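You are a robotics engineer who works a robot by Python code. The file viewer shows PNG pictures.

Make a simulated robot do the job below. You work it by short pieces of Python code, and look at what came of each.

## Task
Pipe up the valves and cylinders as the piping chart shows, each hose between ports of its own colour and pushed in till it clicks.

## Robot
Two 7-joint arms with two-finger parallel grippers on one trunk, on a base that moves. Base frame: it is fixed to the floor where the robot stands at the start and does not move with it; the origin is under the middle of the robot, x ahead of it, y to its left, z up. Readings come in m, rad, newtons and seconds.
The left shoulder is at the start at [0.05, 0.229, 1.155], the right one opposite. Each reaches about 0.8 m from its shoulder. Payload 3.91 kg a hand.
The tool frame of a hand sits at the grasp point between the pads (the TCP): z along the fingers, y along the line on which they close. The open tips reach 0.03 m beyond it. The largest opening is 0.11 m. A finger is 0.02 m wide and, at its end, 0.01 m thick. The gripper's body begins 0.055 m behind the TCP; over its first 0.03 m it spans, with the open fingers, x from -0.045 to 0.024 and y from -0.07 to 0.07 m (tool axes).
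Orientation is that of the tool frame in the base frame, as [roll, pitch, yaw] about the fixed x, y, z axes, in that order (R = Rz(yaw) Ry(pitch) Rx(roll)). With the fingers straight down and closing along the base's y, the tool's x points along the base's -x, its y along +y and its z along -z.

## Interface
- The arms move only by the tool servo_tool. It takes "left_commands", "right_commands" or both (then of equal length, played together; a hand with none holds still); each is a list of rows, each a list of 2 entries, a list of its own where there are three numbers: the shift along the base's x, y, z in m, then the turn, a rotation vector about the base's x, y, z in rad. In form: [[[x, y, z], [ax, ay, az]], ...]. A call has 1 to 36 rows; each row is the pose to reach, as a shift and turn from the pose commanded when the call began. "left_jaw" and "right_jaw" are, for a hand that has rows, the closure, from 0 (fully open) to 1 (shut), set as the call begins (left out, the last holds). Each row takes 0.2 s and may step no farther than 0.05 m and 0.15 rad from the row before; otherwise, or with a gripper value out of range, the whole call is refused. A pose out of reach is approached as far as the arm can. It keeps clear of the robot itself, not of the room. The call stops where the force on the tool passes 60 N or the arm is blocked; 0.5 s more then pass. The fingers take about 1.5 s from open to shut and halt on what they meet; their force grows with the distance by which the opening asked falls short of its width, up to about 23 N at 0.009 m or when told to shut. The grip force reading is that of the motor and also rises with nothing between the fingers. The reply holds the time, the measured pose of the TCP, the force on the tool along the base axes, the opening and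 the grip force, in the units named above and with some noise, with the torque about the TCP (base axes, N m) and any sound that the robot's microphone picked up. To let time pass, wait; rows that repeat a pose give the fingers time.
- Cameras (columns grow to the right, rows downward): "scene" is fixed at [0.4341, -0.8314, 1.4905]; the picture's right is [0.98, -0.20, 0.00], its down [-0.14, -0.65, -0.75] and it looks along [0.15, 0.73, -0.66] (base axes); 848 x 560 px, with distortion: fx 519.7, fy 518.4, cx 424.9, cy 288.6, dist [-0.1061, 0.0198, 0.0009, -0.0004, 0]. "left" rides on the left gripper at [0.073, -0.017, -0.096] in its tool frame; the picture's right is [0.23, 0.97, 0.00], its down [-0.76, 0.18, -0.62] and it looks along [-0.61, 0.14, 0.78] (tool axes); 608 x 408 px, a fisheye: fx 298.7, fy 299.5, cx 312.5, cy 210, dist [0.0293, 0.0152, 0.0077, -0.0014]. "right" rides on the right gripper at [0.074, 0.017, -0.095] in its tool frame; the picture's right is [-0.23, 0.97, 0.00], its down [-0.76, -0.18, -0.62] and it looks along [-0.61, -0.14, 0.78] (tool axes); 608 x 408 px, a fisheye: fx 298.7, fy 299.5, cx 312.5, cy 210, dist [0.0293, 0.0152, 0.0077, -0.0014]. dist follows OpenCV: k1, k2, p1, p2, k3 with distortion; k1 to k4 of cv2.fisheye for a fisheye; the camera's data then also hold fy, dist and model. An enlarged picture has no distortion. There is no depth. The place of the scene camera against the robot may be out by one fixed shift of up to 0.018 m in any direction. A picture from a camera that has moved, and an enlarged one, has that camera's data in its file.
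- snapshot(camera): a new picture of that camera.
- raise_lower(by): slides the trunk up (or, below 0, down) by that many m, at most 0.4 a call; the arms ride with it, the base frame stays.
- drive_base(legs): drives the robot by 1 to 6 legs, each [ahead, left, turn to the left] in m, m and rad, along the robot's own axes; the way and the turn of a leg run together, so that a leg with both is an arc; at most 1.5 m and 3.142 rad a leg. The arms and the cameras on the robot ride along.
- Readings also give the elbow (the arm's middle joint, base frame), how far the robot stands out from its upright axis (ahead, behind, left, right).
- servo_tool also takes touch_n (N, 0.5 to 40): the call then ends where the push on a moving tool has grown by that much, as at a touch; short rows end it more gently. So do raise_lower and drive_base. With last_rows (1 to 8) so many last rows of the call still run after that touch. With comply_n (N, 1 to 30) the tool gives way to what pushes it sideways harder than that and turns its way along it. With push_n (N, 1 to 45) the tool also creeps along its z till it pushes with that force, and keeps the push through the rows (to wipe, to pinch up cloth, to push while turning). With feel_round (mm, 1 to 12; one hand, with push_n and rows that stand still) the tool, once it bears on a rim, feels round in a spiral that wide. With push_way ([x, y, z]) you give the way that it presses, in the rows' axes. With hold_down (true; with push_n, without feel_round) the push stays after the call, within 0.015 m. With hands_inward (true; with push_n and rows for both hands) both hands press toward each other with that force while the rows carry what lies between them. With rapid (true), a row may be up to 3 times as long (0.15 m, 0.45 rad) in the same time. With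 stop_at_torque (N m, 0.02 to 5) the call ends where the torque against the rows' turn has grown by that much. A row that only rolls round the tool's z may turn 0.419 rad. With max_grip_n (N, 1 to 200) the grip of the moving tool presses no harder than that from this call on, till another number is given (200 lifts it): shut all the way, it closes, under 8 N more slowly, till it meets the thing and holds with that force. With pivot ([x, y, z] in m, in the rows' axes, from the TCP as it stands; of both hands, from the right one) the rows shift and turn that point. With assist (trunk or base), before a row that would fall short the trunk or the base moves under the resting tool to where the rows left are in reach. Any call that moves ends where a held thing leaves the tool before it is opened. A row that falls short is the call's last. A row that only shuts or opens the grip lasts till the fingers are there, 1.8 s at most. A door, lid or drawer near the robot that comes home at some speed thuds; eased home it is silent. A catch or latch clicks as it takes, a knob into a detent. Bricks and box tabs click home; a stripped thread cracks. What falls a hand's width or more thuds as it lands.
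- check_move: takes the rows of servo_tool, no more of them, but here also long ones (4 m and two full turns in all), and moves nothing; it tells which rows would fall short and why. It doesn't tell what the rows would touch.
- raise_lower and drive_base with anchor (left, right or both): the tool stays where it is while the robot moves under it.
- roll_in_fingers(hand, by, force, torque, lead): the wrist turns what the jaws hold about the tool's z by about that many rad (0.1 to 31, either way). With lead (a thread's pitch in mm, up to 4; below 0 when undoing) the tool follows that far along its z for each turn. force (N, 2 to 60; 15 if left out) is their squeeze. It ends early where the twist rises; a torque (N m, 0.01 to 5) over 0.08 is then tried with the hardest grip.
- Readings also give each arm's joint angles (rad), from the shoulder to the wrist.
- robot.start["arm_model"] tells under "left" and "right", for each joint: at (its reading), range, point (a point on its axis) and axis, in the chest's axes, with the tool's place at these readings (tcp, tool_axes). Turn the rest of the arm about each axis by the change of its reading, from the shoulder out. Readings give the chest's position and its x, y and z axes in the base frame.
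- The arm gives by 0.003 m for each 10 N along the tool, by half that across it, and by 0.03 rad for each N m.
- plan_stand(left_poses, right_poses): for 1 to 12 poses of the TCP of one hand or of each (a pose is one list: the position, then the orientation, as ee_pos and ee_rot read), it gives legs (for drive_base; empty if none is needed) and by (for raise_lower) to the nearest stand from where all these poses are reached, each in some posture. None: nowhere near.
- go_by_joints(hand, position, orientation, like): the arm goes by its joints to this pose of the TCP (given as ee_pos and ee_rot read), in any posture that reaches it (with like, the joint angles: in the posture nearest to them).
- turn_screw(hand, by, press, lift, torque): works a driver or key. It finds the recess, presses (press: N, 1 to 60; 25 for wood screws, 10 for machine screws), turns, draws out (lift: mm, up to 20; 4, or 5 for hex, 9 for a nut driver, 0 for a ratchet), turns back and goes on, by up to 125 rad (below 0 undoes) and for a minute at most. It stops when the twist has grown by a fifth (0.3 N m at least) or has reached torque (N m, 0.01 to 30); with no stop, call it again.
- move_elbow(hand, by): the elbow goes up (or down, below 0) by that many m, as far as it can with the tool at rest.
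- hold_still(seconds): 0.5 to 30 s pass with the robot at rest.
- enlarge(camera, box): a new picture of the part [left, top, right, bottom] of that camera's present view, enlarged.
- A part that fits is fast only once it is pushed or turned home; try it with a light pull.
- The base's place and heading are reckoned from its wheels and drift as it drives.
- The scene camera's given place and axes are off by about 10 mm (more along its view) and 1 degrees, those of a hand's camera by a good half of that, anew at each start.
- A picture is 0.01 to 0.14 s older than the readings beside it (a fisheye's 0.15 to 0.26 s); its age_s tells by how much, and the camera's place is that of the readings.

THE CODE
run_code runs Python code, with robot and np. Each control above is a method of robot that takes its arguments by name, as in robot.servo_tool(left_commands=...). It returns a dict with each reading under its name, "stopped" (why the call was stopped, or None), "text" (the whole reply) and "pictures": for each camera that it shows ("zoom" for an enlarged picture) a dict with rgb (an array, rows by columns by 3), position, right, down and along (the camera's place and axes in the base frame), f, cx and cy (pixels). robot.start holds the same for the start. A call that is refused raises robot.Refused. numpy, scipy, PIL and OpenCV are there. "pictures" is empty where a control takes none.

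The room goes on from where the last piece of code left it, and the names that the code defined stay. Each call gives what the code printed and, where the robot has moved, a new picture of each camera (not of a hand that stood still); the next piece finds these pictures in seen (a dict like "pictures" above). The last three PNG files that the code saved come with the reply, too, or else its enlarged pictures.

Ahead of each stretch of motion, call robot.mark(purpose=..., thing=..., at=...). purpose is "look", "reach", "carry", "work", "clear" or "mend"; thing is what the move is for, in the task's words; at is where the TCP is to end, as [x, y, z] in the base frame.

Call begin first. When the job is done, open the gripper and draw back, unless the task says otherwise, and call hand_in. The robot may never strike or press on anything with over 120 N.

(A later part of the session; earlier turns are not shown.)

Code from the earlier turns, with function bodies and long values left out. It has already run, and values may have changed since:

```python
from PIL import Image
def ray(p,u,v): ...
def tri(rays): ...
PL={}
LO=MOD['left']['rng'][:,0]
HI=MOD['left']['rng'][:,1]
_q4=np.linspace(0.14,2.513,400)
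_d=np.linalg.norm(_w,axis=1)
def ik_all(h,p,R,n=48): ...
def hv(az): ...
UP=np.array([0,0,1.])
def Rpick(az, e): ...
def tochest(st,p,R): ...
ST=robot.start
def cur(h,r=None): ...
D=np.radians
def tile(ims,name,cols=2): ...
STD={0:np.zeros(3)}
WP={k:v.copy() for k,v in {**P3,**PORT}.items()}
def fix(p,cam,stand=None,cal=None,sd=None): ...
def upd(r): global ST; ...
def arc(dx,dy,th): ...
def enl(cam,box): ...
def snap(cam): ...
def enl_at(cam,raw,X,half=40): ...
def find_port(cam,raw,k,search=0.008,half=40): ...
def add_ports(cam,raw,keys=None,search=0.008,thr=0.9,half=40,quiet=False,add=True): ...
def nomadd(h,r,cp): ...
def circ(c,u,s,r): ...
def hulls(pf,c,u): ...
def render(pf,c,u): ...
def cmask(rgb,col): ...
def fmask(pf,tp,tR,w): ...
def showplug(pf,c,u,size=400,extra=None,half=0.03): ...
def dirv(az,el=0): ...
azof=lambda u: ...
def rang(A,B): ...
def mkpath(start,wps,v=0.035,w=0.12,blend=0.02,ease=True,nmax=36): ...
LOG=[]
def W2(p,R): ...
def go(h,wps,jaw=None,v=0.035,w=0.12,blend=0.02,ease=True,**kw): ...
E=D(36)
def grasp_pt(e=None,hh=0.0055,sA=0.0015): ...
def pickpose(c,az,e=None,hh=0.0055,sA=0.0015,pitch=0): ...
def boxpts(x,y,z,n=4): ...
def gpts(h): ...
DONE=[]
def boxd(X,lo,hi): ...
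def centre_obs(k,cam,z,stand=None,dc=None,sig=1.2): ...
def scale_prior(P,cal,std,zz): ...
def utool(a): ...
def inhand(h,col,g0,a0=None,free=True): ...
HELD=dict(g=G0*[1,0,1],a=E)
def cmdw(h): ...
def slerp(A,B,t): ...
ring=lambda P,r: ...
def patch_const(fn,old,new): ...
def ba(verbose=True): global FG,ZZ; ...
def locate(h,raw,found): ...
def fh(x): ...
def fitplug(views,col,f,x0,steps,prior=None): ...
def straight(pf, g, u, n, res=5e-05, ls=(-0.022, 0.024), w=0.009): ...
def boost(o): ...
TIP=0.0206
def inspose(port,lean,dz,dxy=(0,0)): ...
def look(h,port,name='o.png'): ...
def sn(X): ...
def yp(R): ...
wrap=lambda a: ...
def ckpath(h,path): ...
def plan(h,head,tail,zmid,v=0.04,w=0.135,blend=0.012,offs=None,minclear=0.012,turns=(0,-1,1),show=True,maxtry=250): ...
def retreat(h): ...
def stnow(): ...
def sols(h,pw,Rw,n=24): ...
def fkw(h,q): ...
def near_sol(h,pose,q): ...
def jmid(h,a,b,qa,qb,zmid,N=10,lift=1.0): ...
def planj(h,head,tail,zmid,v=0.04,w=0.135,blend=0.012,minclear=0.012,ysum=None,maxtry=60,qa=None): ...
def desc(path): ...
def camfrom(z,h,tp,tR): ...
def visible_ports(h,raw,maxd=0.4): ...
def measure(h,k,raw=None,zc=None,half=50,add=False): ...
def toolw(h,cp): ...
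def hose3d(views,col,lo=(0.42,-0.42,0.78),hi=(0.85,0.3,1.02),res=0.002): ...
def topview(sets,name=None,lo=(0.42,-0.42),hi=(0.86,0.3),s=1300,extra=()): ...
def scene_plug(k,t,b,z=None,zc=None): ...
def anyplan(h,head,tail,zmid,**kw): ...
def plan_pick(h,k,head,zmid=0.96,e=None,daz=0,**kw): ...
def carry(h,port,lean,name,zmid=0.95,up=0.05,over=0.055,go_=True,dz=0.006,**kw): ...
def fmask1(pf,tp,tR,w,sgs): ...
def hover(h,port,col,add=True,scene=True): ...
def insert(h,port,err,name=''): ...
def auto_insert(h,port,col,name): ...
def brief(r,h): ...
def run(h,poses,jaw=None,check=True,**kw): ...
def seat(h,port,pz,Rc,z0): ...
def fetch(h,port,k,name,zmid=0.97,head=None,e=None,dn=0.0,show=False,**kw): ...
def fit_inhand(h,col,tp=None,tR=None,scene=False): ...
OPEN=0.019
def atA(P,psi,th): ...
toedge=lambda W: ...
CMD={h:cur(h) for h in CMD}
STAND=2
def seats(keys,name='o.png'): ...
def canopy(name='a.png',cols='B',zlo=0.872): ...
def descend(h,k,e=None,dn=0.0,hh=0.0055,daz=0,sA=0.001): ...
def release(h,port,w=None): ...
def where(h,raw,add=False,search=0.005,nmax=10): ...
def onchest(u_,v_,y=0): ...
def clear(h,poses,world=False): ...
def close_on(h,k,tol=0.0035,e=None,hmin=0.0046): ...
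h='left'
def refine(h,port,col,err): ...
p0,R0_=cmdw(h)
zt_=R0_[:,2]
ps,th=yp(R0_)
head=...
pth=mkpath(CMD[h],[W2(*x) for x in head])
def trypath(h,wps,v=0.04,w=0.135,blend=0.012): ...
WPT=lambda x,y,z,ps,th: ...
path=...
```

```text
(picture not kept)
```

```python
def solz(h,pw,Rw,dz,n=24):
    st=list(stnow()); st[3]+=dz
    return [x for x in ik_all(h,*tochest(st,*W2(pw,Rw)),n=n) if x[1][1]>0.17]
def bestm(S): 
    if not S: return None
    q,el,m=max(S,key=lambda s:s[2]); return (round(float(m),2),round(float(q[3]),1))
HELD_=dict(HELD); HELD.update(g=grasp_pt(E),a=E)
for dz in (0,0.05,0.085):
    print('dz',dz)
    print('  picks',{k:bestm(solz(h,*pickpose(PL[k][0],azof(PL[k][1])),dz)) for k in ('Ob1','Ob2','Oc1','Oc2','Ka1','Ka2','Kb1','Kb2')})
    for port in ('JAWSo','LIFTo','V4o','V2o','AIR','IN','OUT','SUP'):
        print('  ',port,{l:bestm(solz(h,*inspose(port,l,-0.01),dz)) for l in (60,90,120,150,165,180,195,210)})
HELD.update(HELD_)
```

```text
dz 0
  picks {'Ob1': (0.24, 2.3), 'Ob2': (0.26, 2.3), 'Oc1': (0.49, 1.3), 'Oc2': (0.41, 1.1), 'Ka1': (0.32, 0.9), 'Ka2': (0.3, 0.8), 'Kb1': (0.5, 0.6), 'Kb2': (0.6, 0.6)}
   JAWSo {60: (0.64, 1.9), 90: (0.41, 2.1), 120: (0.27, 2.2), 150: (0.3, 2.2), 165: (0.37, 2.1), 180: (0.42, 2.0), 195: (0.35, 1.9), 210: (0.31, 1.8)}
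   LIFTo {60: (0.52, 2.0), 90: (0.29, 2.2), 120: (0.13, 2.4), 150: (0.11, 2.4), 165: (0.16, 2.4), 180: (0.24, 2.3), 195: (0.34, 2.2), 210: (0.33, 2.1)}
   V4o {60: (0.74, 1.8), 90: (0.56, 2.0), 120: (0.55, 2.0), 150: (0.46, 1.8), 165: (0.35, 1.7), 180: (0.28, 1.5), 195: (0.05, 1.3), 210: None}
   V2o {60: (0.36, 2.2), 90: (0.19, 2.3), 120: (0.15, 2.4), 150: (0.27, 2.2), 165: (0.37, 2.1), 180: (0.35, 2.0), 195: (0.33, 1.9), 210: (0.32, 1.8)}
   AIR {60: (0.77, 1.7), 90: (0.52, 2.0), 120: (0.3, 2.2), 150: (0.15, 2.4), 165: (0.13, 2.4), 180: (0.15, 2.4), 195: (0.21, 2.3), 210: (0.3, 2.2)}
   IN {60: (0.24, 2.3), 90: (0.07, 2.4), 120: None, 150: None, 165: None, 180: None, 195: None, 210: (0.01, 2.5)}
   OUT {60: (0.24, 2.3), 90: (0.06, 2.5), 120: None, 150: None, 165: None, 180: None, 195: (0.02, 2.5), 210: (0.11, 2.4)}
   SUP {60: (0.21, 2.3), 90: (0.04, 2.5), 120: None, 150: (0.0, 2.5), 165: (0.07, 2.4), 180: (0.16, 2.4), 195: (0.25, 2.3), 210: (0.29, 2.2)}
dz 0.05
  picks {'Ob1': (0.39, 2.1), 'Ob2': (0.41, 2.1), 'Oc1': (0.46, 1.1), 'Oc2': (0.45, 0.9), 'Ka1': (0.32, 0.6), 'Ka2': (0.26, 0.4), 'Kb1': None, 'Kb2': None}
   JAWSo {60: (0.75, 1.8), 90: (0.52, 2.0), 120: (0.39, 2.1), 150: (0.41, 2.1), 165: (0.46, 2.0), 180: (0.44, 1.9), 195: (0.39, 1.8), 210: (0.35, 1.7)}
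   LIFTo {60: (0.62, 1.9), 90: (0.4, 2.1), 120: (0.26, 2.3), 150: (0.24, 2.3), 165: (0.28, 2.2), 180: (0.36, 2.2), 195: (0.37, 2.1), 210: (0.37, 2.0)}
   V4o {60: (0.84, 1.7), 90: (0.66, 1.8), 120: (0.66, 1.9), 150: (0.5, 1.7), 165: (0.4, 1.6), 180: (0.31, 1.4), 195: None, 210: None}
   V2o {60: (0.47, 2.0), 90: (0.31, 2.2), 120: (0.28, 2.2), 150: (0.39, 2.1), 165: (0.32, 2.0), 180: (0.37, 1.9), 195: (0.35, 1.8), 210: (0.35, 1.7)}
   AIR {60: (0.87, 1.6), 90: (0.63, 1.9), 120: (0.41, 2.1), 150: (0.28, 2.2), 165: (0.26, 2.3), 180: (0.28, 2.2), 195: (0.34, 2.2), 210: (0.37, 2.1)}
   IN {60: (0.36, 2.2), 90: (0.21, 2.3), 120: (0.07, 2.4), 150: (0.0, 2.5), 165: (0.0, 2.5), 180: (0.03, 2.5), 195: (0.08, 2.4), 210: (0.15, 2.4)}
   OUT {60: (0.36, 2.2), 90: (0.19, 2.3), 120: (0.06, 2.5), 150: (0.02, 2.5), 165: (0.05, 2.5), 180: (0.1, 2.4), 195: (0.16, 2.4), 210: (0.24, 2.3)}
   SUP {60: (0.34, 2.2), 90: (0.19, 2.3), 120: (0.12, 2.4), 150: (0.16, 2.4), 165: (0.22, 2.3), 180: (0.29, 2.2), 195: (0.22, 2.1), 210: (0.26, 2.0)}
dz 0.085
  picks {'Ob1': (0.43, 2.0), 'Ob2': (0.45, 1.9), 'Oc1': (0.49, 0.9), 'Oc2': (0.47, 0.7), 'Ka1': None, 'Ka2': None, 'Kb1': None, 'Kb2': None}
   JAWSo {60: (0.84, 1.7), 90: (0.61, 1.9), 120: (0.49, 2.0), 150: (0.51, 2.0), 165: (0.51, 1.9), 180: (0.43, 1.8), 195: (0.43, 1.7), 210: (0.39, 1.6)}
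   LIFTo {60: (0.71, 1.8), 90: (0.5, 2.0), 120: (0.36, 2.2), 150: (0.34, 2.2), 165: (0.38, 2.1), 180: (0.45, 2.1), 195: (0.37, 2.0), 210: (0.4, 1.9)}
   V4o {60: (0.93, 1.6), 90: (0.75, 1.8), 120: (0.75, 1.8), 150: (0.49, 1.6), 165: (0.39, 1.5), 180: (0.3, 1.3), 195: None, 210: None}
   V2o {60: (0.56, 1.9), 90: (0.41, 2.1), 120: (0.38, 2.1), 150: (0.48, 2.0), 165: (0.38, 1.9), 180: (0.34, 1.8), 195: (0.38, 1.7), 210: (0.37, 1.6)}
   AIR {60: (0.96, 1.5), 90: (0.72, 1.8), 120: (0.51, 2.0), 150: (0.38, 2.1), 165: (0.37, 2.1), 180: (0.38, 2.1), 195: (0.44, 2.1), 210: (0.44, 2.0)}
   IN {60: (0.45, 2.1), 90: (0.31, 2.2), 120: (0.19, 2.3), 150: (0.12, 2.4), 165: (0.13, 2.4), 180: (0.15, 2.4), 195: (0.2, 2.3), 210: (0.25, 2.3)}
   OUT {60: (0.46, 2.1), 90: (0.3, 2.2), 120: (0.18, 2.3), 150: (0.14, 2.4), 165: (0.16, 2.3), 180: (0.21, 2.3), 195: (0.27, 2.2), 210: (0.31, 2.2)}
   SUP {60: (0.45, 2.1), 90: (0.3, 2.2), 120: (0.24, 2.3), 150: (0.27, 2.2), 165: (0.33, 2.2), 180: (0.4, 2.1), 195: (0.33, 2.0), 210: (0.24, 1.9)}
at 244 s; pictures: none, as the robot has not moved
```

```python
release(h,'STOPo')
p0,R0_=cmdw(h)
robot.mark(purpose='clear',thing='orange hose at STOP',at=list(map(float,W2(p0-0.065*zt_+0.07*UP,R0_)[0])))
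r=go(h,[(p0-0.065*zt_+0.003*UP,R0_)],v=0.025)
zs=enl('scene',[370,190,520,320]); zr=enl('right',[420,80,560,200])
```

```text
t=244.4  p=[0.6439, -0.11, 0.8668] F=[0.0, 0.7, 0.5] w=0.0275  
t=245.7  p=[0.6393, -0.065, 0.9152] F=[0.8, -0.9, 0.1] w=0.0275
at 246 s; pictures: scene, left, 1333_zoom.png, 1334_zoom.png
```

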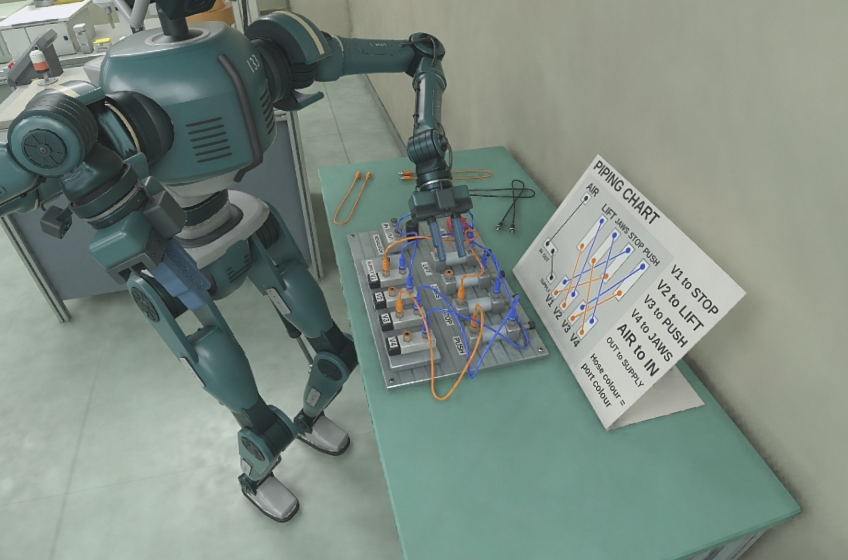

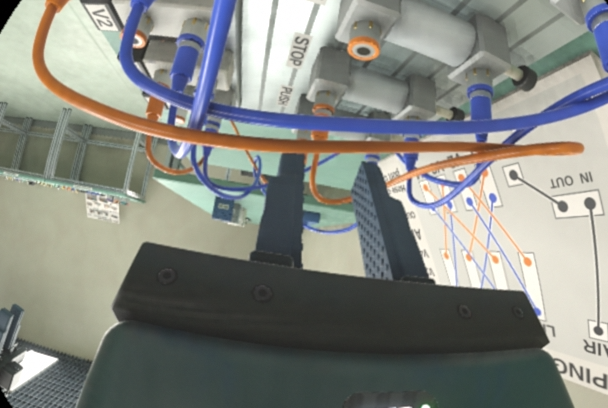

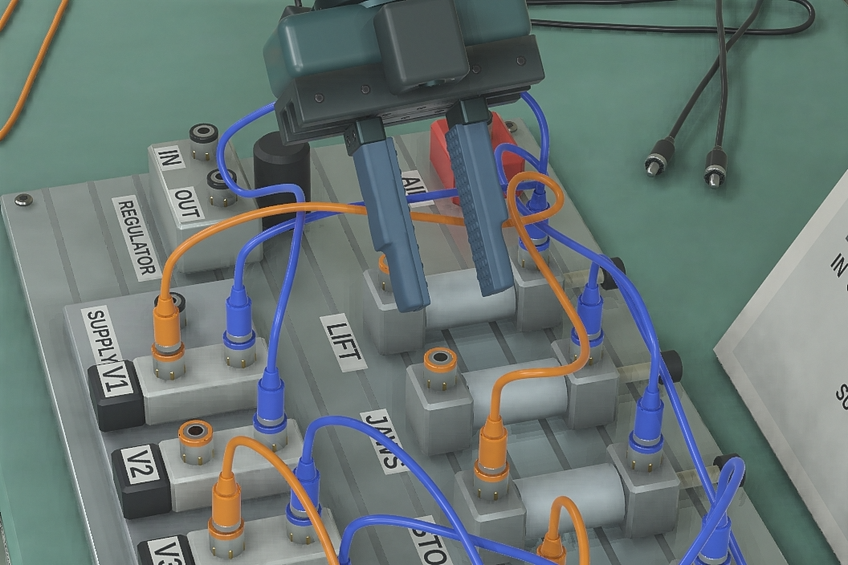

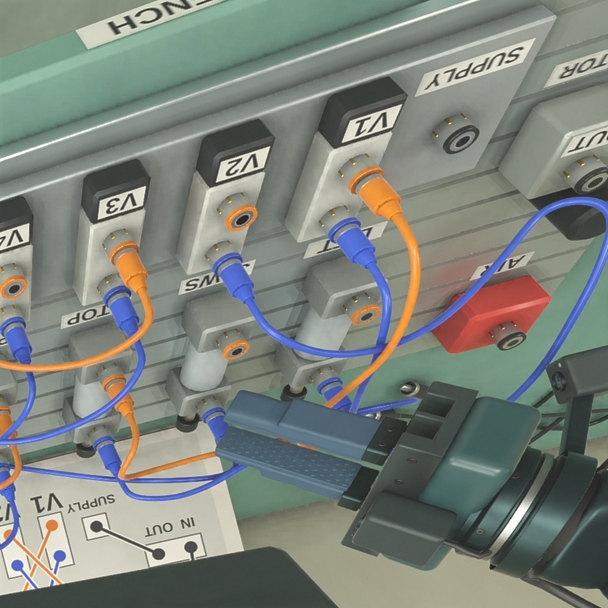

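```python
def trunk(by):
    b={hh_:cur(hh_)[0] for hh_ in ('left','right')}
    r=upd(robot.raise_lower(by=by)); LOG.append(r)
    for hh_ in b: CMD[hh_]=(CMD[hh_][0]+[0,0,by],CMD[hh_][1]); print(hh_,cur(hh_)[0]-b[hh_],(cur(hh_)[0]-CMD[hh_][0])*1e3)
    print(r['stopped'],r['chest position'],[l for l in r['text'].split('\n') if 'trunk' in l]); return r
r=trunk(0.07)
p0,R0_=cmdw(h)
for k in ('Ob1','Ob2'):
    c,u=PL[k]; p,R=pickpose(c,azof(u),sA=0.001); pre=p+0.03*UP
    wps=[WPT(0.645,-0.01,1.005,94,120),WPT(0.645,0.09,1.005,92,95),WPT(0.63,0.22,0.97,85,68),WPT(0.585,0.37,0.91,76,48),(pre+[0.008,-0.005,0.03],R),(pre,R)]
    print(k,trypath(h,wps+[(p,R)]) is not None)
```

```text
left [0.     0.0003 0.0004] [ -0.2233  -0.3614 -67.9792]
right [0.0001 0.0001 0.0009] [  1.8   0.9 -69.3]
the arm was blocked (the scanner: something stands in the trunk's way); the commanded pose is now the measured one [0.2044, 0.0926, 1.1936] ['trunk travel left (down, up): [-0.412, 0.091]', "stopped: the arm was blocked (the scanner: something stands in the trunk's way); the commanded pose is now the measured one"]
20 {'chart': 0.2052, 'table': 0.0218, 'panel': 0.1369, 'plugs': 0.1408, 'chest': 0.1733} every row is in reach
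Ob1 True
19 {'chart': 0.2053, 'table': 0.0218, 'panel': 0.1294, 'plugs': 0.1406, 'chest': 0.1765} every row is in reach
Ob2 True
at 246 s; pictures: scene
```

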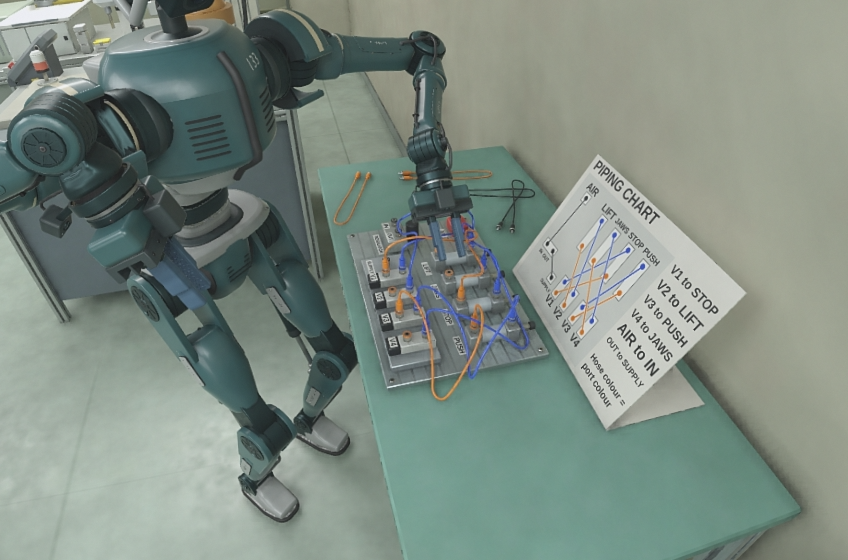

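```python
print(LOG[-1]['text'])
for hh_ in ('left','right'): CMD[hh_]=cur(hh_)
za=enl('scene',[200,150,420,420]); zb=enl('right',[250,0,608,200])
print(STD,STAND)
```

```text
clock: 246.2
left_ee_pos: [0.6393, -0.0647, 0.9156]
left_ee_rot: [3.134, 0.783, 1.666]
left_contact_force: [0.0, 0.2, -0.2]
left_ft_torque: [-0.02, -0.03, 0.02]
left_width: 0.0275
left_gripper_force: 0.1
left_joint angles: [1.223, 1.176, -1.717, 2.19, 0.712, -0.578, 0.648]
left_elbow: [0.6785, 0.3464, 1.147]
right_ee_pos: [0.2594, -0.3607, 1.1348]
right_ee_rot: [-3.142, 0.358, 3.094]
right_contact_force: [-0.2, -1.1, 0.2]
right_ft_torque: [-0.03, 0.0, -0.03]
right_width: 0.0188
right_gripper_force: 0.0
right_joint angles: [2.08, 1.494, -1.625, 2.269, -1.286, 1.532, -3.007]
right_elbow: [-0.0914, -0.3661, 1.2125]
trunk travel left (down, up): [-0.412, 0.091]
robot x, y, heading: [0.2032, 0.0908, -0.735]
stands out: [0.465, 0.295, 0.571, 0.599]
chest position: [0.2044, 0.0926, 1.1936]
chest axes: [[0.741, -0.6715, 0.0001], [0.6715, 0.741, 0.0], [-0.0001, 0.0, 1.0]]
stops so far: 3
stopped: the arm was blocked (the scanner: something stands in the trunk's way); the commanded pose is now the measured one
{0: array([0., 0., 0.]), 1: array([0.0021, 0.0008, 0.0144]), 2: array([-0.002 , -0.004 , -0.0081])} 2
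at 246 s; pictures: 1340_zoom.png, 1341_zoom.png
```

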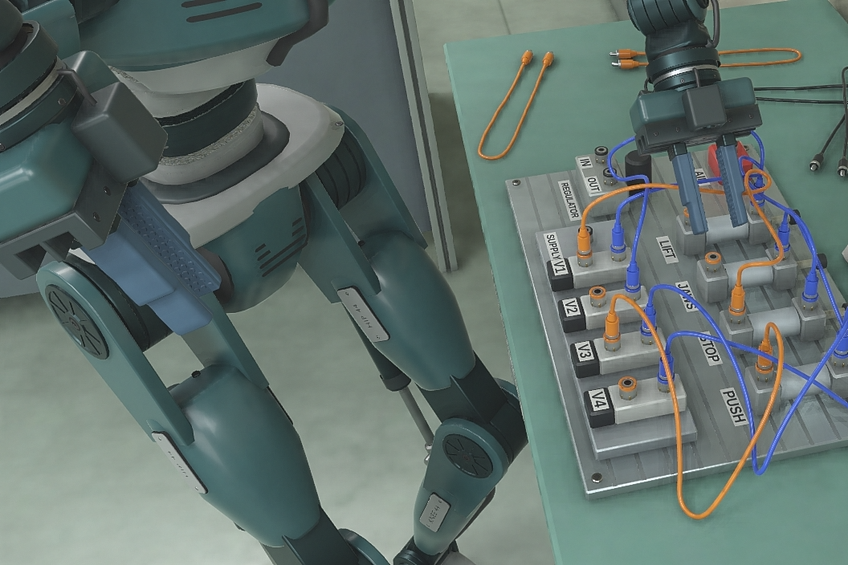

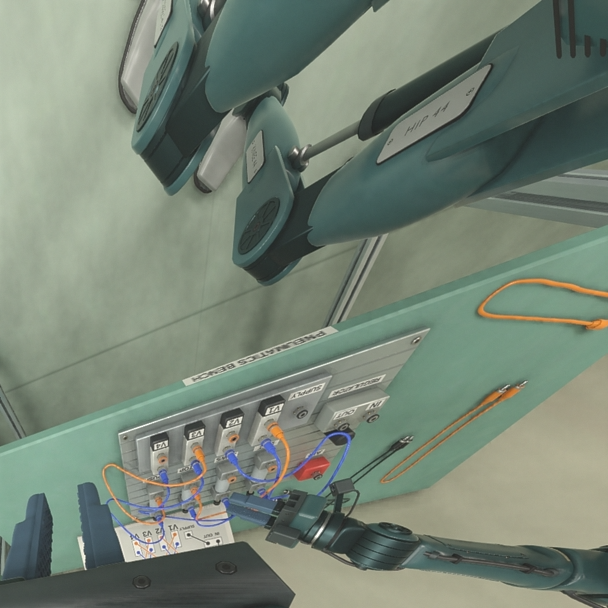

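```python
print('knee',tri([ray(fix(za,'scene'),468,455),ray(fix(zb,'right'),255,228)]) if True else None)
import re
def q4of(p,R,st=None):
    pc,Rc=tochest(st or stnow(),p,R); d=np.linalg.norm(pc-0.19*Rc[:,2]-[0.05,0.229,0]); return d,np.interp(-d,-_d,_q4)
p,R=CMD[h]
pth=[(p+np.array([-0.004,0.003,0.002])*i,R) for i in range(1,25)]
t=ckpath(h,pth); print(t[:300]); print([(i+1,np.round(q4of(*x),3).tolist()) for i,x in enumerate(pth)][::2]); print(_d[0],_d[-1])
Image.new('RGB',(8,8)).save('o.png')
```

```text
knee (array([0.3634, 0.0603, 0.4681]), [0.0027352281216085667, 0.0027352281216085584])
left hand would fall short: row 17, 18, 19, 20, 21, 22, 23, 24 (row 17: joint 4 at its end (1 is at the shoulder); short by 0.003 m and 0.0 rad; the last pose is in reach with the trunk moved by -0.3 m; with assist the robot looks for a place from which the rows are in reach)
[(1, [0.309, 2.212]), (3, [0.299, 2.252]), (5, [0.288, 2.292]), (7, [0.277, 2.332]), (9, [0.267, 2.371]), (11, [0.256, 2.41]), (13, [0.245, 2.448]), (15, [0.234, 2.486]), (17, [0.224, 2.513]), (19, [0.213, 2.513]), (21, [0.202, 2.513]), (23, [0.192, 2.513])]
0.6113042241763914 0.2268199054269845
at 246 s; pictures: scene, o.png
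```

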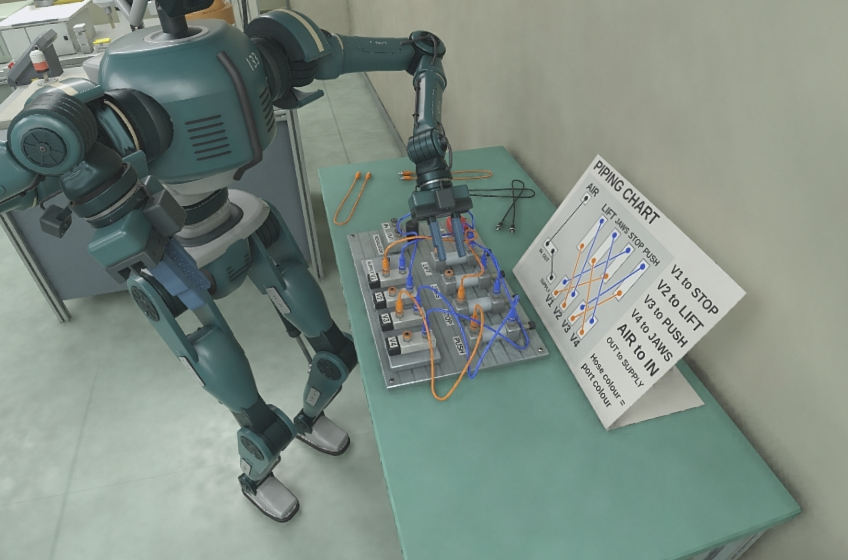

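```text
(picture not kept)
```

```python
HELD_=dict(HELD); HELD.update(g=grasp_pt(E),a=E)
dW=lambda p,R:round(float(q4of(*W2(p,R))[0]),3)
for port in ('JAWSo','LIFTo','V4o','V2o','AIR','IN','OUT','SUP'):
    print(port)
    for l in (0,20,40,60,80,100,150,165,180,195,210,230,260):
        a,b=inspose(port,l,-0.0105),inspose(port,l,0.07); m=bestm(solz(h,*a,0)); m2=bestm(solz(h,*b,0))
        if m and m2 and min(m[0],m2[0])>0.06:
            cl=clear(h,[a,b],True); print('   ',l,m,m2,dW(*b),{k:round(v*1e3) for k,v in cl.items() if v<0.05})
HELD.update(HELD_)
```

```text
JAWSo
    0 (0.62, 1.3) (0.59, 1.4) 0.484 {'plugs': 26}
    20 (0.8, 1.5) (0.72, 1.6) 0.452 {'plugs': 26}
    40 (0.84, 1.7) (0.72, 1.8) 0.412 {'plugs': 27}
    60 (0.65, 1.9) (0.54, 2.0) 0.369 {'plugs': 35}
    80 (0.49, 2.0) (0.36, 2.2) 0.325 {'plugs': 29}
    100 (0.36, 2.2) (0.22, 2.3) 0.289 {'plugs': 31}
    150 (0.31, 2.2) (0.17, 2.3) 0.275 {'plugs': 17}
    165 (0.38, 2.1) (0.25, 2.3) 0.296 {'plugs': 16}
    180 (0.43, 2.0) (0.36, 2.2) 0.324 {'plugs': 25}
    195 (0.35, 1.9) (0.32, 2.0) 0.356 {'plugs': 22}
    210 (0.31, 1.8) (0.35, 1.9) 0.389 {'plugs': 16}
    230 (0.33, 1.6) (0.36, 1.7) 0.432 {'plugs': 20}
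    260 (0.32, 1.3) (0.34, 1.5) 0.483 {'plugs': 18}
LIFTo
    0 (0.61, 1.6) (0.51, 1.7) 0.439 {'plugs': 26}
    20 (0.83, 1.7) (0.72, 1.8) 0.412 {'plugs': 26}
    40 (0.69, 1.8) (0.57, 1.9) 0.377 {'plugs': 27}
    60 (0.53, 2.0) (0.4, 2.1) 0.336 {'plugs': 35}
    80 (0.37, 2.1) (0.24, 2.3) 0.293 {'panel': 47}
    100 (0.23, 2.3) (0.09, 2.4) 0.252 {'panel': 45, 'plugs': 49}
    180 (0.25, 2.3) (0.1, 2.4) 0.256 {'plugs': 20}
    195 (0.35, 2.2) (0.22, 2.3) 0.286 {'plugs': 16}
    210 (0.33, 2.0) (0.28, 2.2) 0.319 {'plugs': 21}
    230 (0.33, 1.9) (0.26, 2.0) 0.362 {'plugs': 16}
    260 (0.36, 1.7) (0.28, 1.8) 0.416 {'plugs': 18}
V4o
    0 (0.66, 1.1) (0.65, 1.2) 0.521 {'plugs': 22}
    20 (0.82, 1.4) (0.8, 1.5) 0.479 {'plugs': 20}
    40 (0.94, 1.6) (0.82, 1.7) 0.435 {'plugs': 23}
    60 (0.75, 1.8) (0.63, 1.9) 0.392 {'plugs': 19}
    80 (0.61, 1.9) (0.5, 2.0) 0.359 {'plugs': 18}
    100 (0.55, 2.0) (0.43, 2.1) 0.342 {'plugs': 26}
    150 (0.47, 1.8) (0.45, 1.9) 0.387 {'plugs': 38}
    165 (0.35, 1.7) (0.37, 1.8) 0.417 {'plugs': 47}
    180 (0.27, 1.5) (0.3, 1.6) 0.451 {}
V2o
    0 (0.71, 1.7) (0.7, 1.8) 0.418 {'plugs': 34}
    20 (0.7, 1.8) (0.58, 1.9) 0.38 {'plugs': 28}
    40 (0.53, 2.0) (0.41, 2.1) 0.337 {'plugs': 26}
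    60 (0.37, 2.1) (0.24, 2.3) 0.293 {'plugs': 26}
    80 (0.25, 2.3) (0.1, 2.4) 0.256 {'plugs': 26}
    150 (0.28, 2.2) (0.15, 2.4) 0.268 {'plugs': 38, 'chest': 22}
    165 (0.36, 2.1) (0.26, 2.3) 0.298 {'plugs': 47, 'chest': 21}
    180 (0.35, 2.0) (0.36, 2.1) 0.33 {'chest': 42}
    195 (0.33, 1.9) (0.34, 2.0) 0.363 {}
    210 (0.32, 1.8) (0.32, 1.9) 0.394 {'plugs': 40}
    230 (0.33, 1.6) (0.33, 1.7) 0.43 {'plugs': 30}
    260 (0.38, 1.4) (0.31, 1.5) 0.468 {'plugs': 26}
AIR
    0 (0.53, 1.4) (0.41, 1.5) 0.469 {}
    20 (0.62, 1.5) (0.43, 1.6) 0.455 {}
    40 (0.76, 1.6) (0.64, 1.7) 0.431 {}
    60 (0.72, 1.7) (0.66, 1.9) 0.398 {}
    80 (0.61, 1.9) (0.49, 2.0) 0.358 {}
    100 (0.45, 2.1) (0.32, 2.2) 0.314 {}
    195 (0.22, 2.3) (0.07, 2.4) 0.247 {'panel': 43, 'plugs': 45}
    210 (0.31, 2.2) (0.17, 2.3) 0.274 {'panel': 50, 'plugs': 40}
    230 (0.33, 2.1) (0.24, 2.2) 0.316 {'panel': 49, 'plugs': 30}
    260 (0.32, 1.8) (0.21, 1.9) 0.38 {'plugs': 18}
IN
    0 (0.49, 2.0) (0.36, 2.1) 0.326 {}
    20 (0.44, 2.1) (0.31, 2.2) 0.311 {}
    40 (0.35, 2.2) (0.22, 2.3) 0.288 {}
    60 (0.25, 2.3) (0.11, 2.4) 0.258 {}
    260 (0.25, 2.2) (0.16, 2.4) 0.271 {'plugs': 23}
OUT
    0 (0.54, 2.0) (0.42, 2.1) 0.34 {}
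    20 (0.47, 2.0) (0.34, 2.2) 0.32 {}
    40 (0.37, 2.1) (0.23, 2.3) 0.291 {}
    60 (0.25, 2.3) (0.11, 2.4) 0.256 {}
    230 (0.25, 2.3) (0.1, 2.4) 0.256 {'plugs': 17}
    260 (0.35, 2.1) (0.29, 2.2) 0.306 {'plugs': 16}
SUP
    0 (0.58, 1.9) (0.45, 2.1) 0.347 {'panel': 41, 'plugs': 15}
    20 (0.47, 2.0) (0.33, 2.2) 0.317 {'panel': 35, 'plugs': 39}
    40 (0.35, 2.2) (0.2, 2.3) 0.281 {'panel': 27, 'plugs': 39}
    195 (0.26, 2.3) (0.1, 2.4) 0.255 {'plugs': 27, 'chest': 16}
    210 (0.29, 2.2) (0.21, 2.3) 0.284 {'plugs': 20, 'chest': 33}
    230 (0.31, 2.0) (0.34, 2.2) 0.32 {'panel': 44, 'plugs': 13}
    260 (0.37, 1.9) (0.33, 2.0) 0.36 {'panel': 43, 'plugs': 6}
at 246 s; pictures: none, as the robot has not moved
```

```python
p0,R0_=cmdw(h); ps,th=yp(R0_); print(p0,np.degrees([ps,th]))
def dmin(path): 
    d=[q4of(*x)[0] for x in path]; return round(float(min(d)),3),int(np.argmin(d))
for k in ('Ob2','Ob1'):
    c,u=PL[k]; p,R=pickpose(c,azof(u),sA=0.001); pre=p+0.03*UP
    wps=[(p0+[0.003,0.003,0.04],Rpick(ps,th-D(3))),WPT(0.652,-0.03,1.0,94,118),WPT(0.665,0.09,1.005,92,93),WPT(0.66,0.23,0.965,86,66),WPT(0.615,0.38,0.895,77,45),(pre+[0.02,-0.003,0.02],R),(pre,R)]
    path=trypath(h,wps); print(k,path is not None,[dW(*x) for x in wps],trypath(h,wps+[(p,R)]) is not None)
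Image.new('RGB',(8,8)).save('o.png')
```

```text
[ 0.6372 -0.069   0.9156] [ 95.2969 134.8638]
19 {'chart': 0.1775, 'table': 0.0518, 'panel': 0.1005, 'plugs': 0.0812, 'chest': 0.1997} every row is in reach
20 {'chart': 0.1774, 'table': 0.0218, 'panel': 0.1002, 'plugs': 0.081, 'chest': 0.2003} every row is in reach
Ob2 True [0.302, 0.302, 0.297, 0.275, 0.252, 0.262, 0.274] True
20 {'chart': 0.1774, 'table': 0.0518, 'panel': 0.1002, 'plugs': 0.0809, 'chest': 0.1941} every row is in reach
21 {'chart': 0.1773, 'table': 0.0218, 'panel': 0.1, 'plugs': 0.0807, 'chest': 0.194} every row is in reach
Ob1 True [0.302, 0.302, 0.297, 0.275, 0.252, 0.256, 0.269] True
at 246 s; pictures: scene, o.png
```

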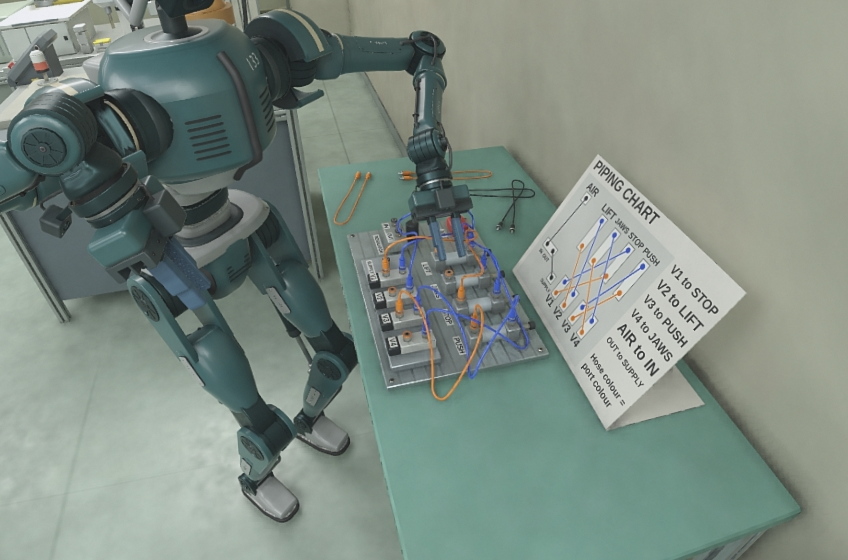

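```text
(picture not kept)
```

```python
k='Ob2'; c,u=PL[k]; p,R=pickpose(c,azof(u),sA=0.001); pre=p+0.03*UP
wps=[(p0+[0.003,0.003,0.04],Rpick(ps,th-D(3))),WPT(0.652,-0.03,1.0,94,118),WPT(0.665,0.09,1.005,92,93),WPT(0.66,0.23,0.965,86,66),WPT(0.615,0.38,0.895,77,45),(pre+[0.02,-0.003,0.02],R),(pre,R)]
path=trypath(h,wps,v=0.035,w=0.12)
robot.mark(purpose='reach',thing='orange hose for JAWS and V4',at=list(map(float,W2(p,R)[0])))
r=run(h,path,jaw=OPEN); print(r['left_elbow'])
raw=snap(h); nomadd(h,ST,raw); im,off=measure(h,k,raw); im.save('o.png')
```

```text
22 {'chart': 0.1766, 'table': 0.0518, 'panel': 0.0982, 'plugs': 0.079, 'chest': 0.2} every row is in reach
t=251.1  p=[0.5368, 0.4538, 0.835] F=[0.1, 0.4, -0.1] w=0.0186  q=[0.759, 1.602, -2.281, 2.347, 0.312, -1.67, 0.202]
[0.5995, 0.4596, 1.1796]
Ob2 at [0.5454 0.468  0.7859] az 68.4 moved [-1.   1.1  0. ] score 54 tool-cmd [-0.6 -0.5 -0.8] in tool [-28.6  -1.   44.4]
at 251 s; pictures: scene, left, o.png
```

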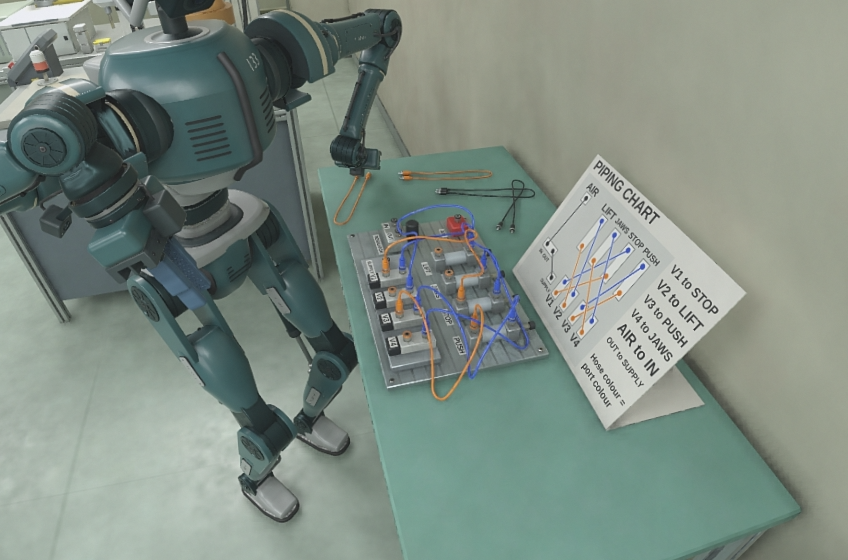

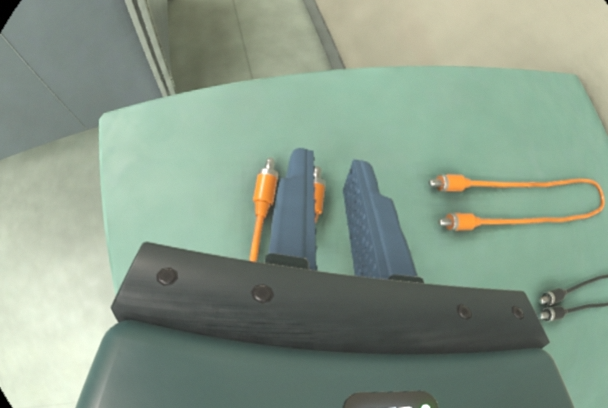

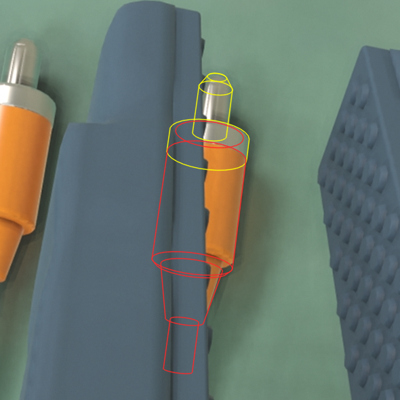

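```python
ok=descend(h,k,hh=0.0063); print(ok,HELD)
zs=enl('scene',[370,190,520,320]); zr=enl('right',[420,80,560,200]); Image.fromarray(zs['rgb']).save('a.png'); Image.fromarray(zr['rgb']).save('b.png')
```

```text
Ob2 at [0.5455 0.4679 0.7859] az 68.4 moved [ 0.1 -0.1  0. ] score 58 tool-cmd [-0.6 -0.4 -0.8] in tool [-28.6  -0.8  44.4]
t=253.3 STOP p=[0.5392, 0.4547, 0.8071] F=[0.6, 1.1, 2.2] w=0.0188 stopped in row 6 (left hand): the force on the tool changed by as much as was asked; the c 
Ob2 at [0.5479 0.468  0.7859] az 68.4 moved [2.3 0.2 0. ] score 256 tool-cmd [ 1.5 -1.4 -0.5] in tool [-5.5  0.  27.6]
 h 5.0 sA -0.4 y 0.0 yaw 0.3
t=253.9  p=[0.5392, 0.4546, 0.8072] F=[0.7, -0.5, 0.6] w=0.0106  
 in hand: ds,dh,dy mm [-0.   0.   0.4] pitch,yaw deg [0.1 0. ] score 112
True {'g': array([-0.0055,  0.    ,  0.0276]), 'a': 0.6305888894720446}
at 254 s; pictures: scene, left, o.png, a.png, b.png
```

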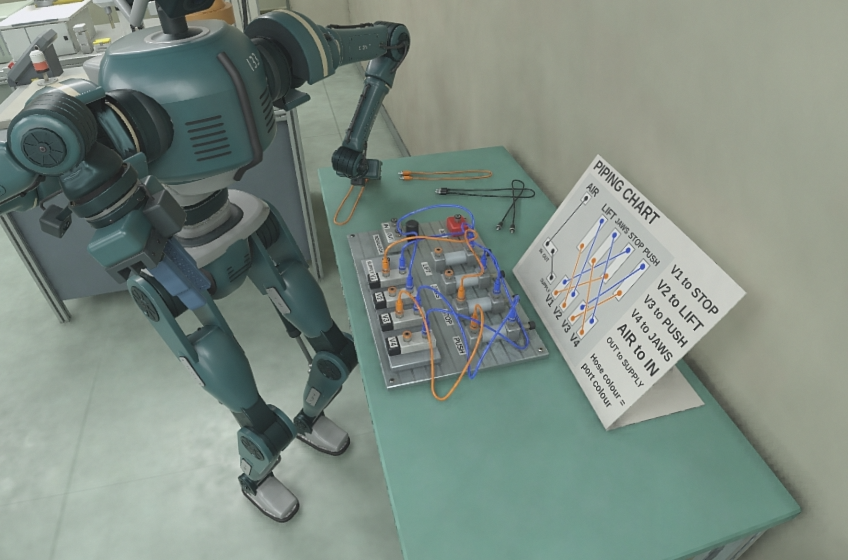

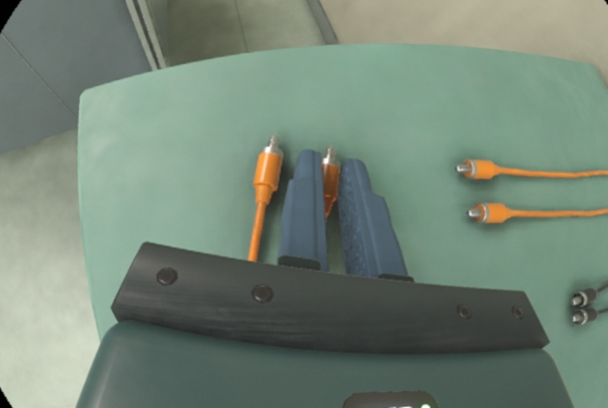

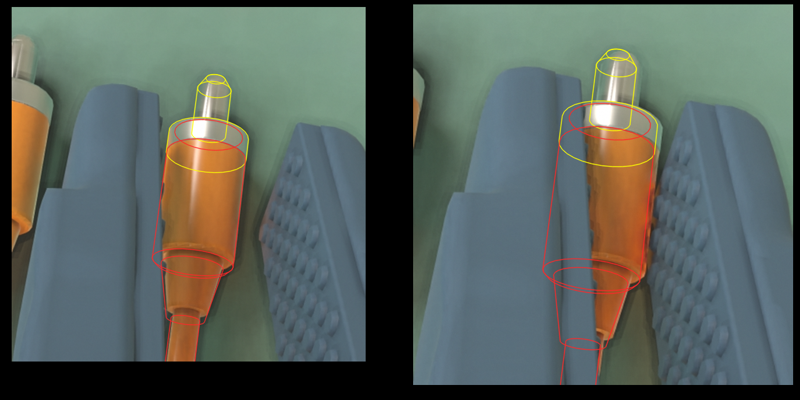

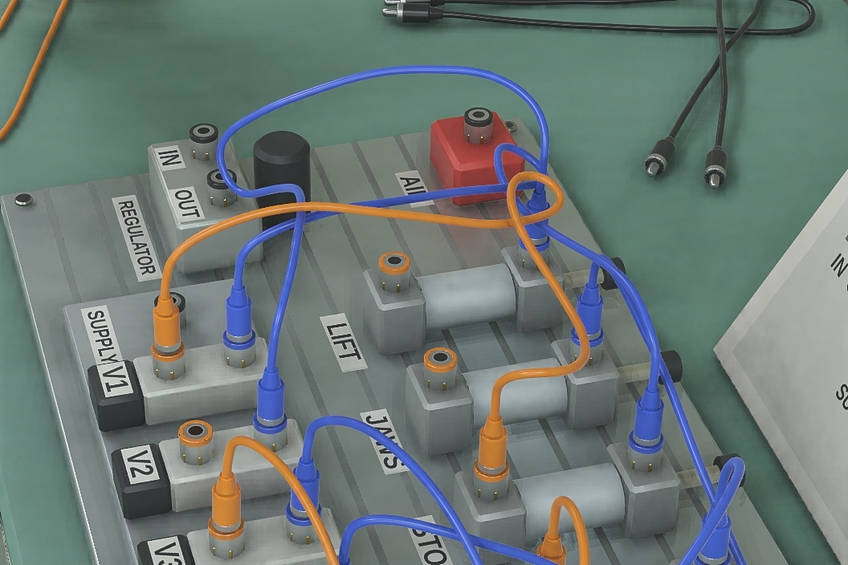

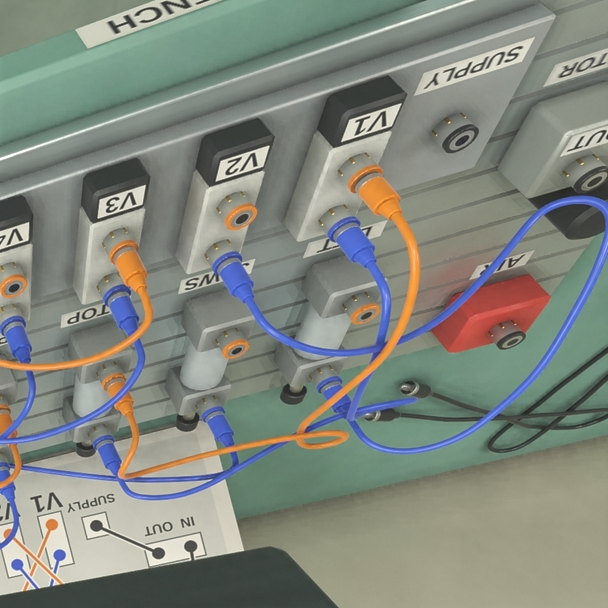

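```python
port='JAWSo'; p0,R0_=cmdw(h); pi_,Ri=inspose(port,182,0.006); print(pi_)
wps=[(p0+0.02*UP,R0_),(p0+[0.025,-0.003,0.05],R0_),WPT(0.625,0.38,0.895,80,45),WPT(0.672,0.24,0.96,100,62),WPT(0.685,0.10,0.99,132,86),WPT(0.655,-0.02,0.985,168,113),(pi_+[0.004,0.002,0.07],Ri),(pi_+0.04*UP,Ri),(pi_,Ri)]
print([dW(*x) for x in wps])
path=trypath(h,wps,v=0.03,w=0.12)
if path:
    robot.mark(purpose='carry',thing='orange hose to JAWS',at=list(map(float,path[-1][0])))
    r=run(h,path)
    if not r['stopped']: err=hover(h,port,'O',scene=False)
```

```text
[ 0.6199 -0.0631  0.8839]
[0.281, 0.263, 0.265, 0.309, 0.329, 0.299, 0.325, 0.335, 0.351]
30 {'chart': 0.2041, 'table': 0.0327, 'panel': 0.0789, 'plugs': 0.0427, 'chest': 0.1307} every row is in reach
t=260.4  p=[0.6205, -0.0599, 0.8832] F=[-0.7, -0.7, -0.4] w=0.0107  q=[1.295, 0.571, -1.824, 2.056, 0.714, -1.78, 2.346]
 locate 2 shift [ 0.2255 -0.8069 -0.1387 -0.2358 -0.0248 -0.0042] cost 0.3
 in hand: ds,dh,dy mm [ 0.4 -0.1 -0.7] pitch,yaw deg [1.  3.6] score 44
 tip-port mm [-0.9 -1.2  4.3] axis [-0.018  0.056 -0.998] port seen True tool-cmd [-0.7 -1.4 -1.4]
at 260 s; pictures: scene, left, h.png
```

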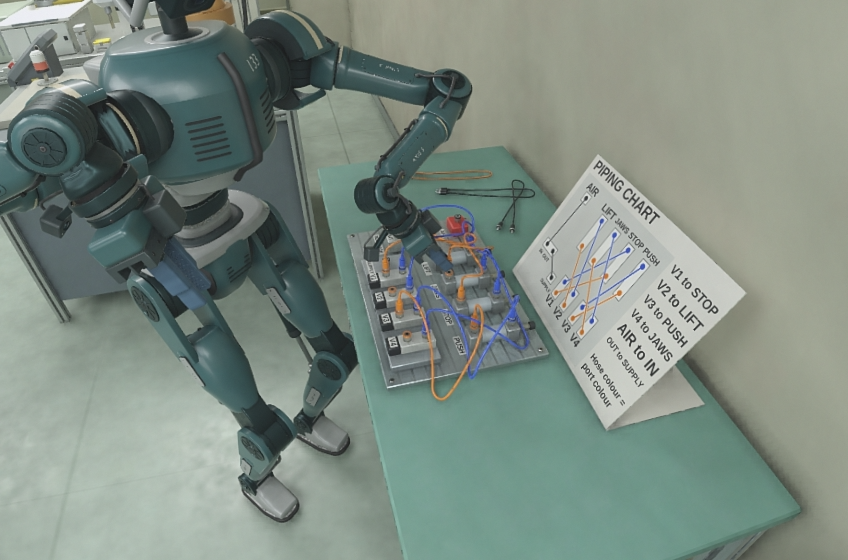

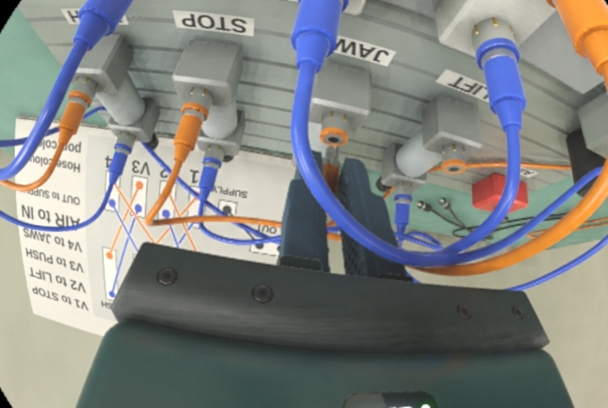

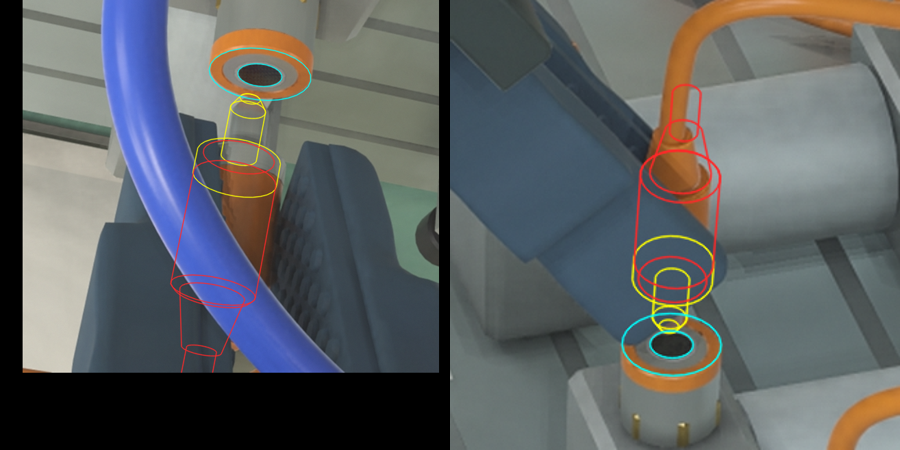

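```python
def nomerr(h,port,ds=0.0,show=True):
    tp,tR=TP; ut=np.array([np.sin(HELD['a']),0,np.cos(HELD['a'])]); g=HELD['g']+ds*ut; c=tp+tR@g; u=tR@ut; err=c+TIP*u-WP[port]; print(' tip-port',(err*1e3).round(1),u.round(3))
    raw=snap(h); ex=[ring(WP[port],0.0033),ring(WP[port],0.0076)]
    a=showplug(camfrom(enl_at(h,raw,c+0.012*u,45),h,tp,tR),c,u,550,extra=ex,half=0.022)
    b=showplug(fix(enl_at('scene',snap('scene'),c+0.008*u,30),'scene'),c,u,550,extra=ex,half=0.034); tile([a,b],'h.png',2); return err
err=nomerr(h,port,0.0003)
```

```text
tip-port [-0.6 -1.7  4.3] [ 0.002 -0.006 -1.   ]
at 260 s; pictures: h.png
```

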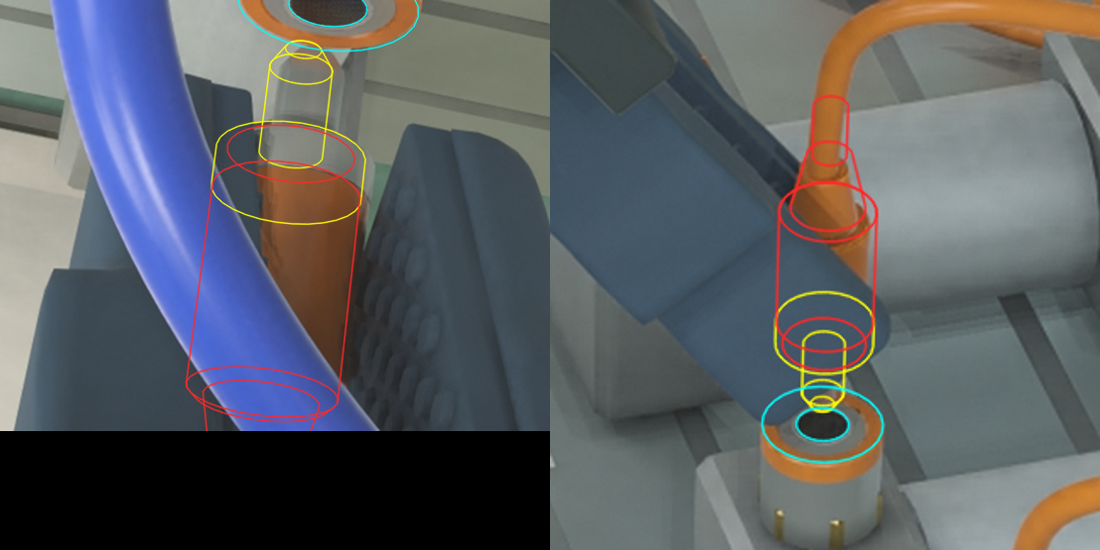

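```python
ok=insert(h,'JAWSo',np.array([-0.0012,-0.001,0.0046]),'orange hose'); print(ok,DONE)
zl=enl('left',[400,120,608,300]); Image.fromarray(zl['rgb']).save('a.png')
zr=enl('right',[480,60,608,230]); Image.fromarray(zr['rgb']).save('b.png')
```

```text
t=261.5  p=[0.6228, -0.0596, 0.8755] F=[-0.4, 2.4, 4.8] w=0.0107  
 depth 2.4
t=262.9  p=[0.6235, -0.0587, 0.8683] F=[-0.2, 4.5, 19.1] w=0.0106 heard: snap 
 depth 9.6 snap
t=263.6  p=[0.6238, -0.059, 0.8683] F=[0.6, -2.1, -8.4] w=0.0105  
 pull -8.4 rose 0.0
True ['V4b', 'JAWSb', 'PUSHb', 'V3b', 'PUSHo', 'V3o', 'STOPb', 'V1b', 'LIFTb', 'V2b', 'V1o', 'STOPo', 'JAWSo']
at 264 s; pictures: scene, left, o.png, a.png, b.png
```

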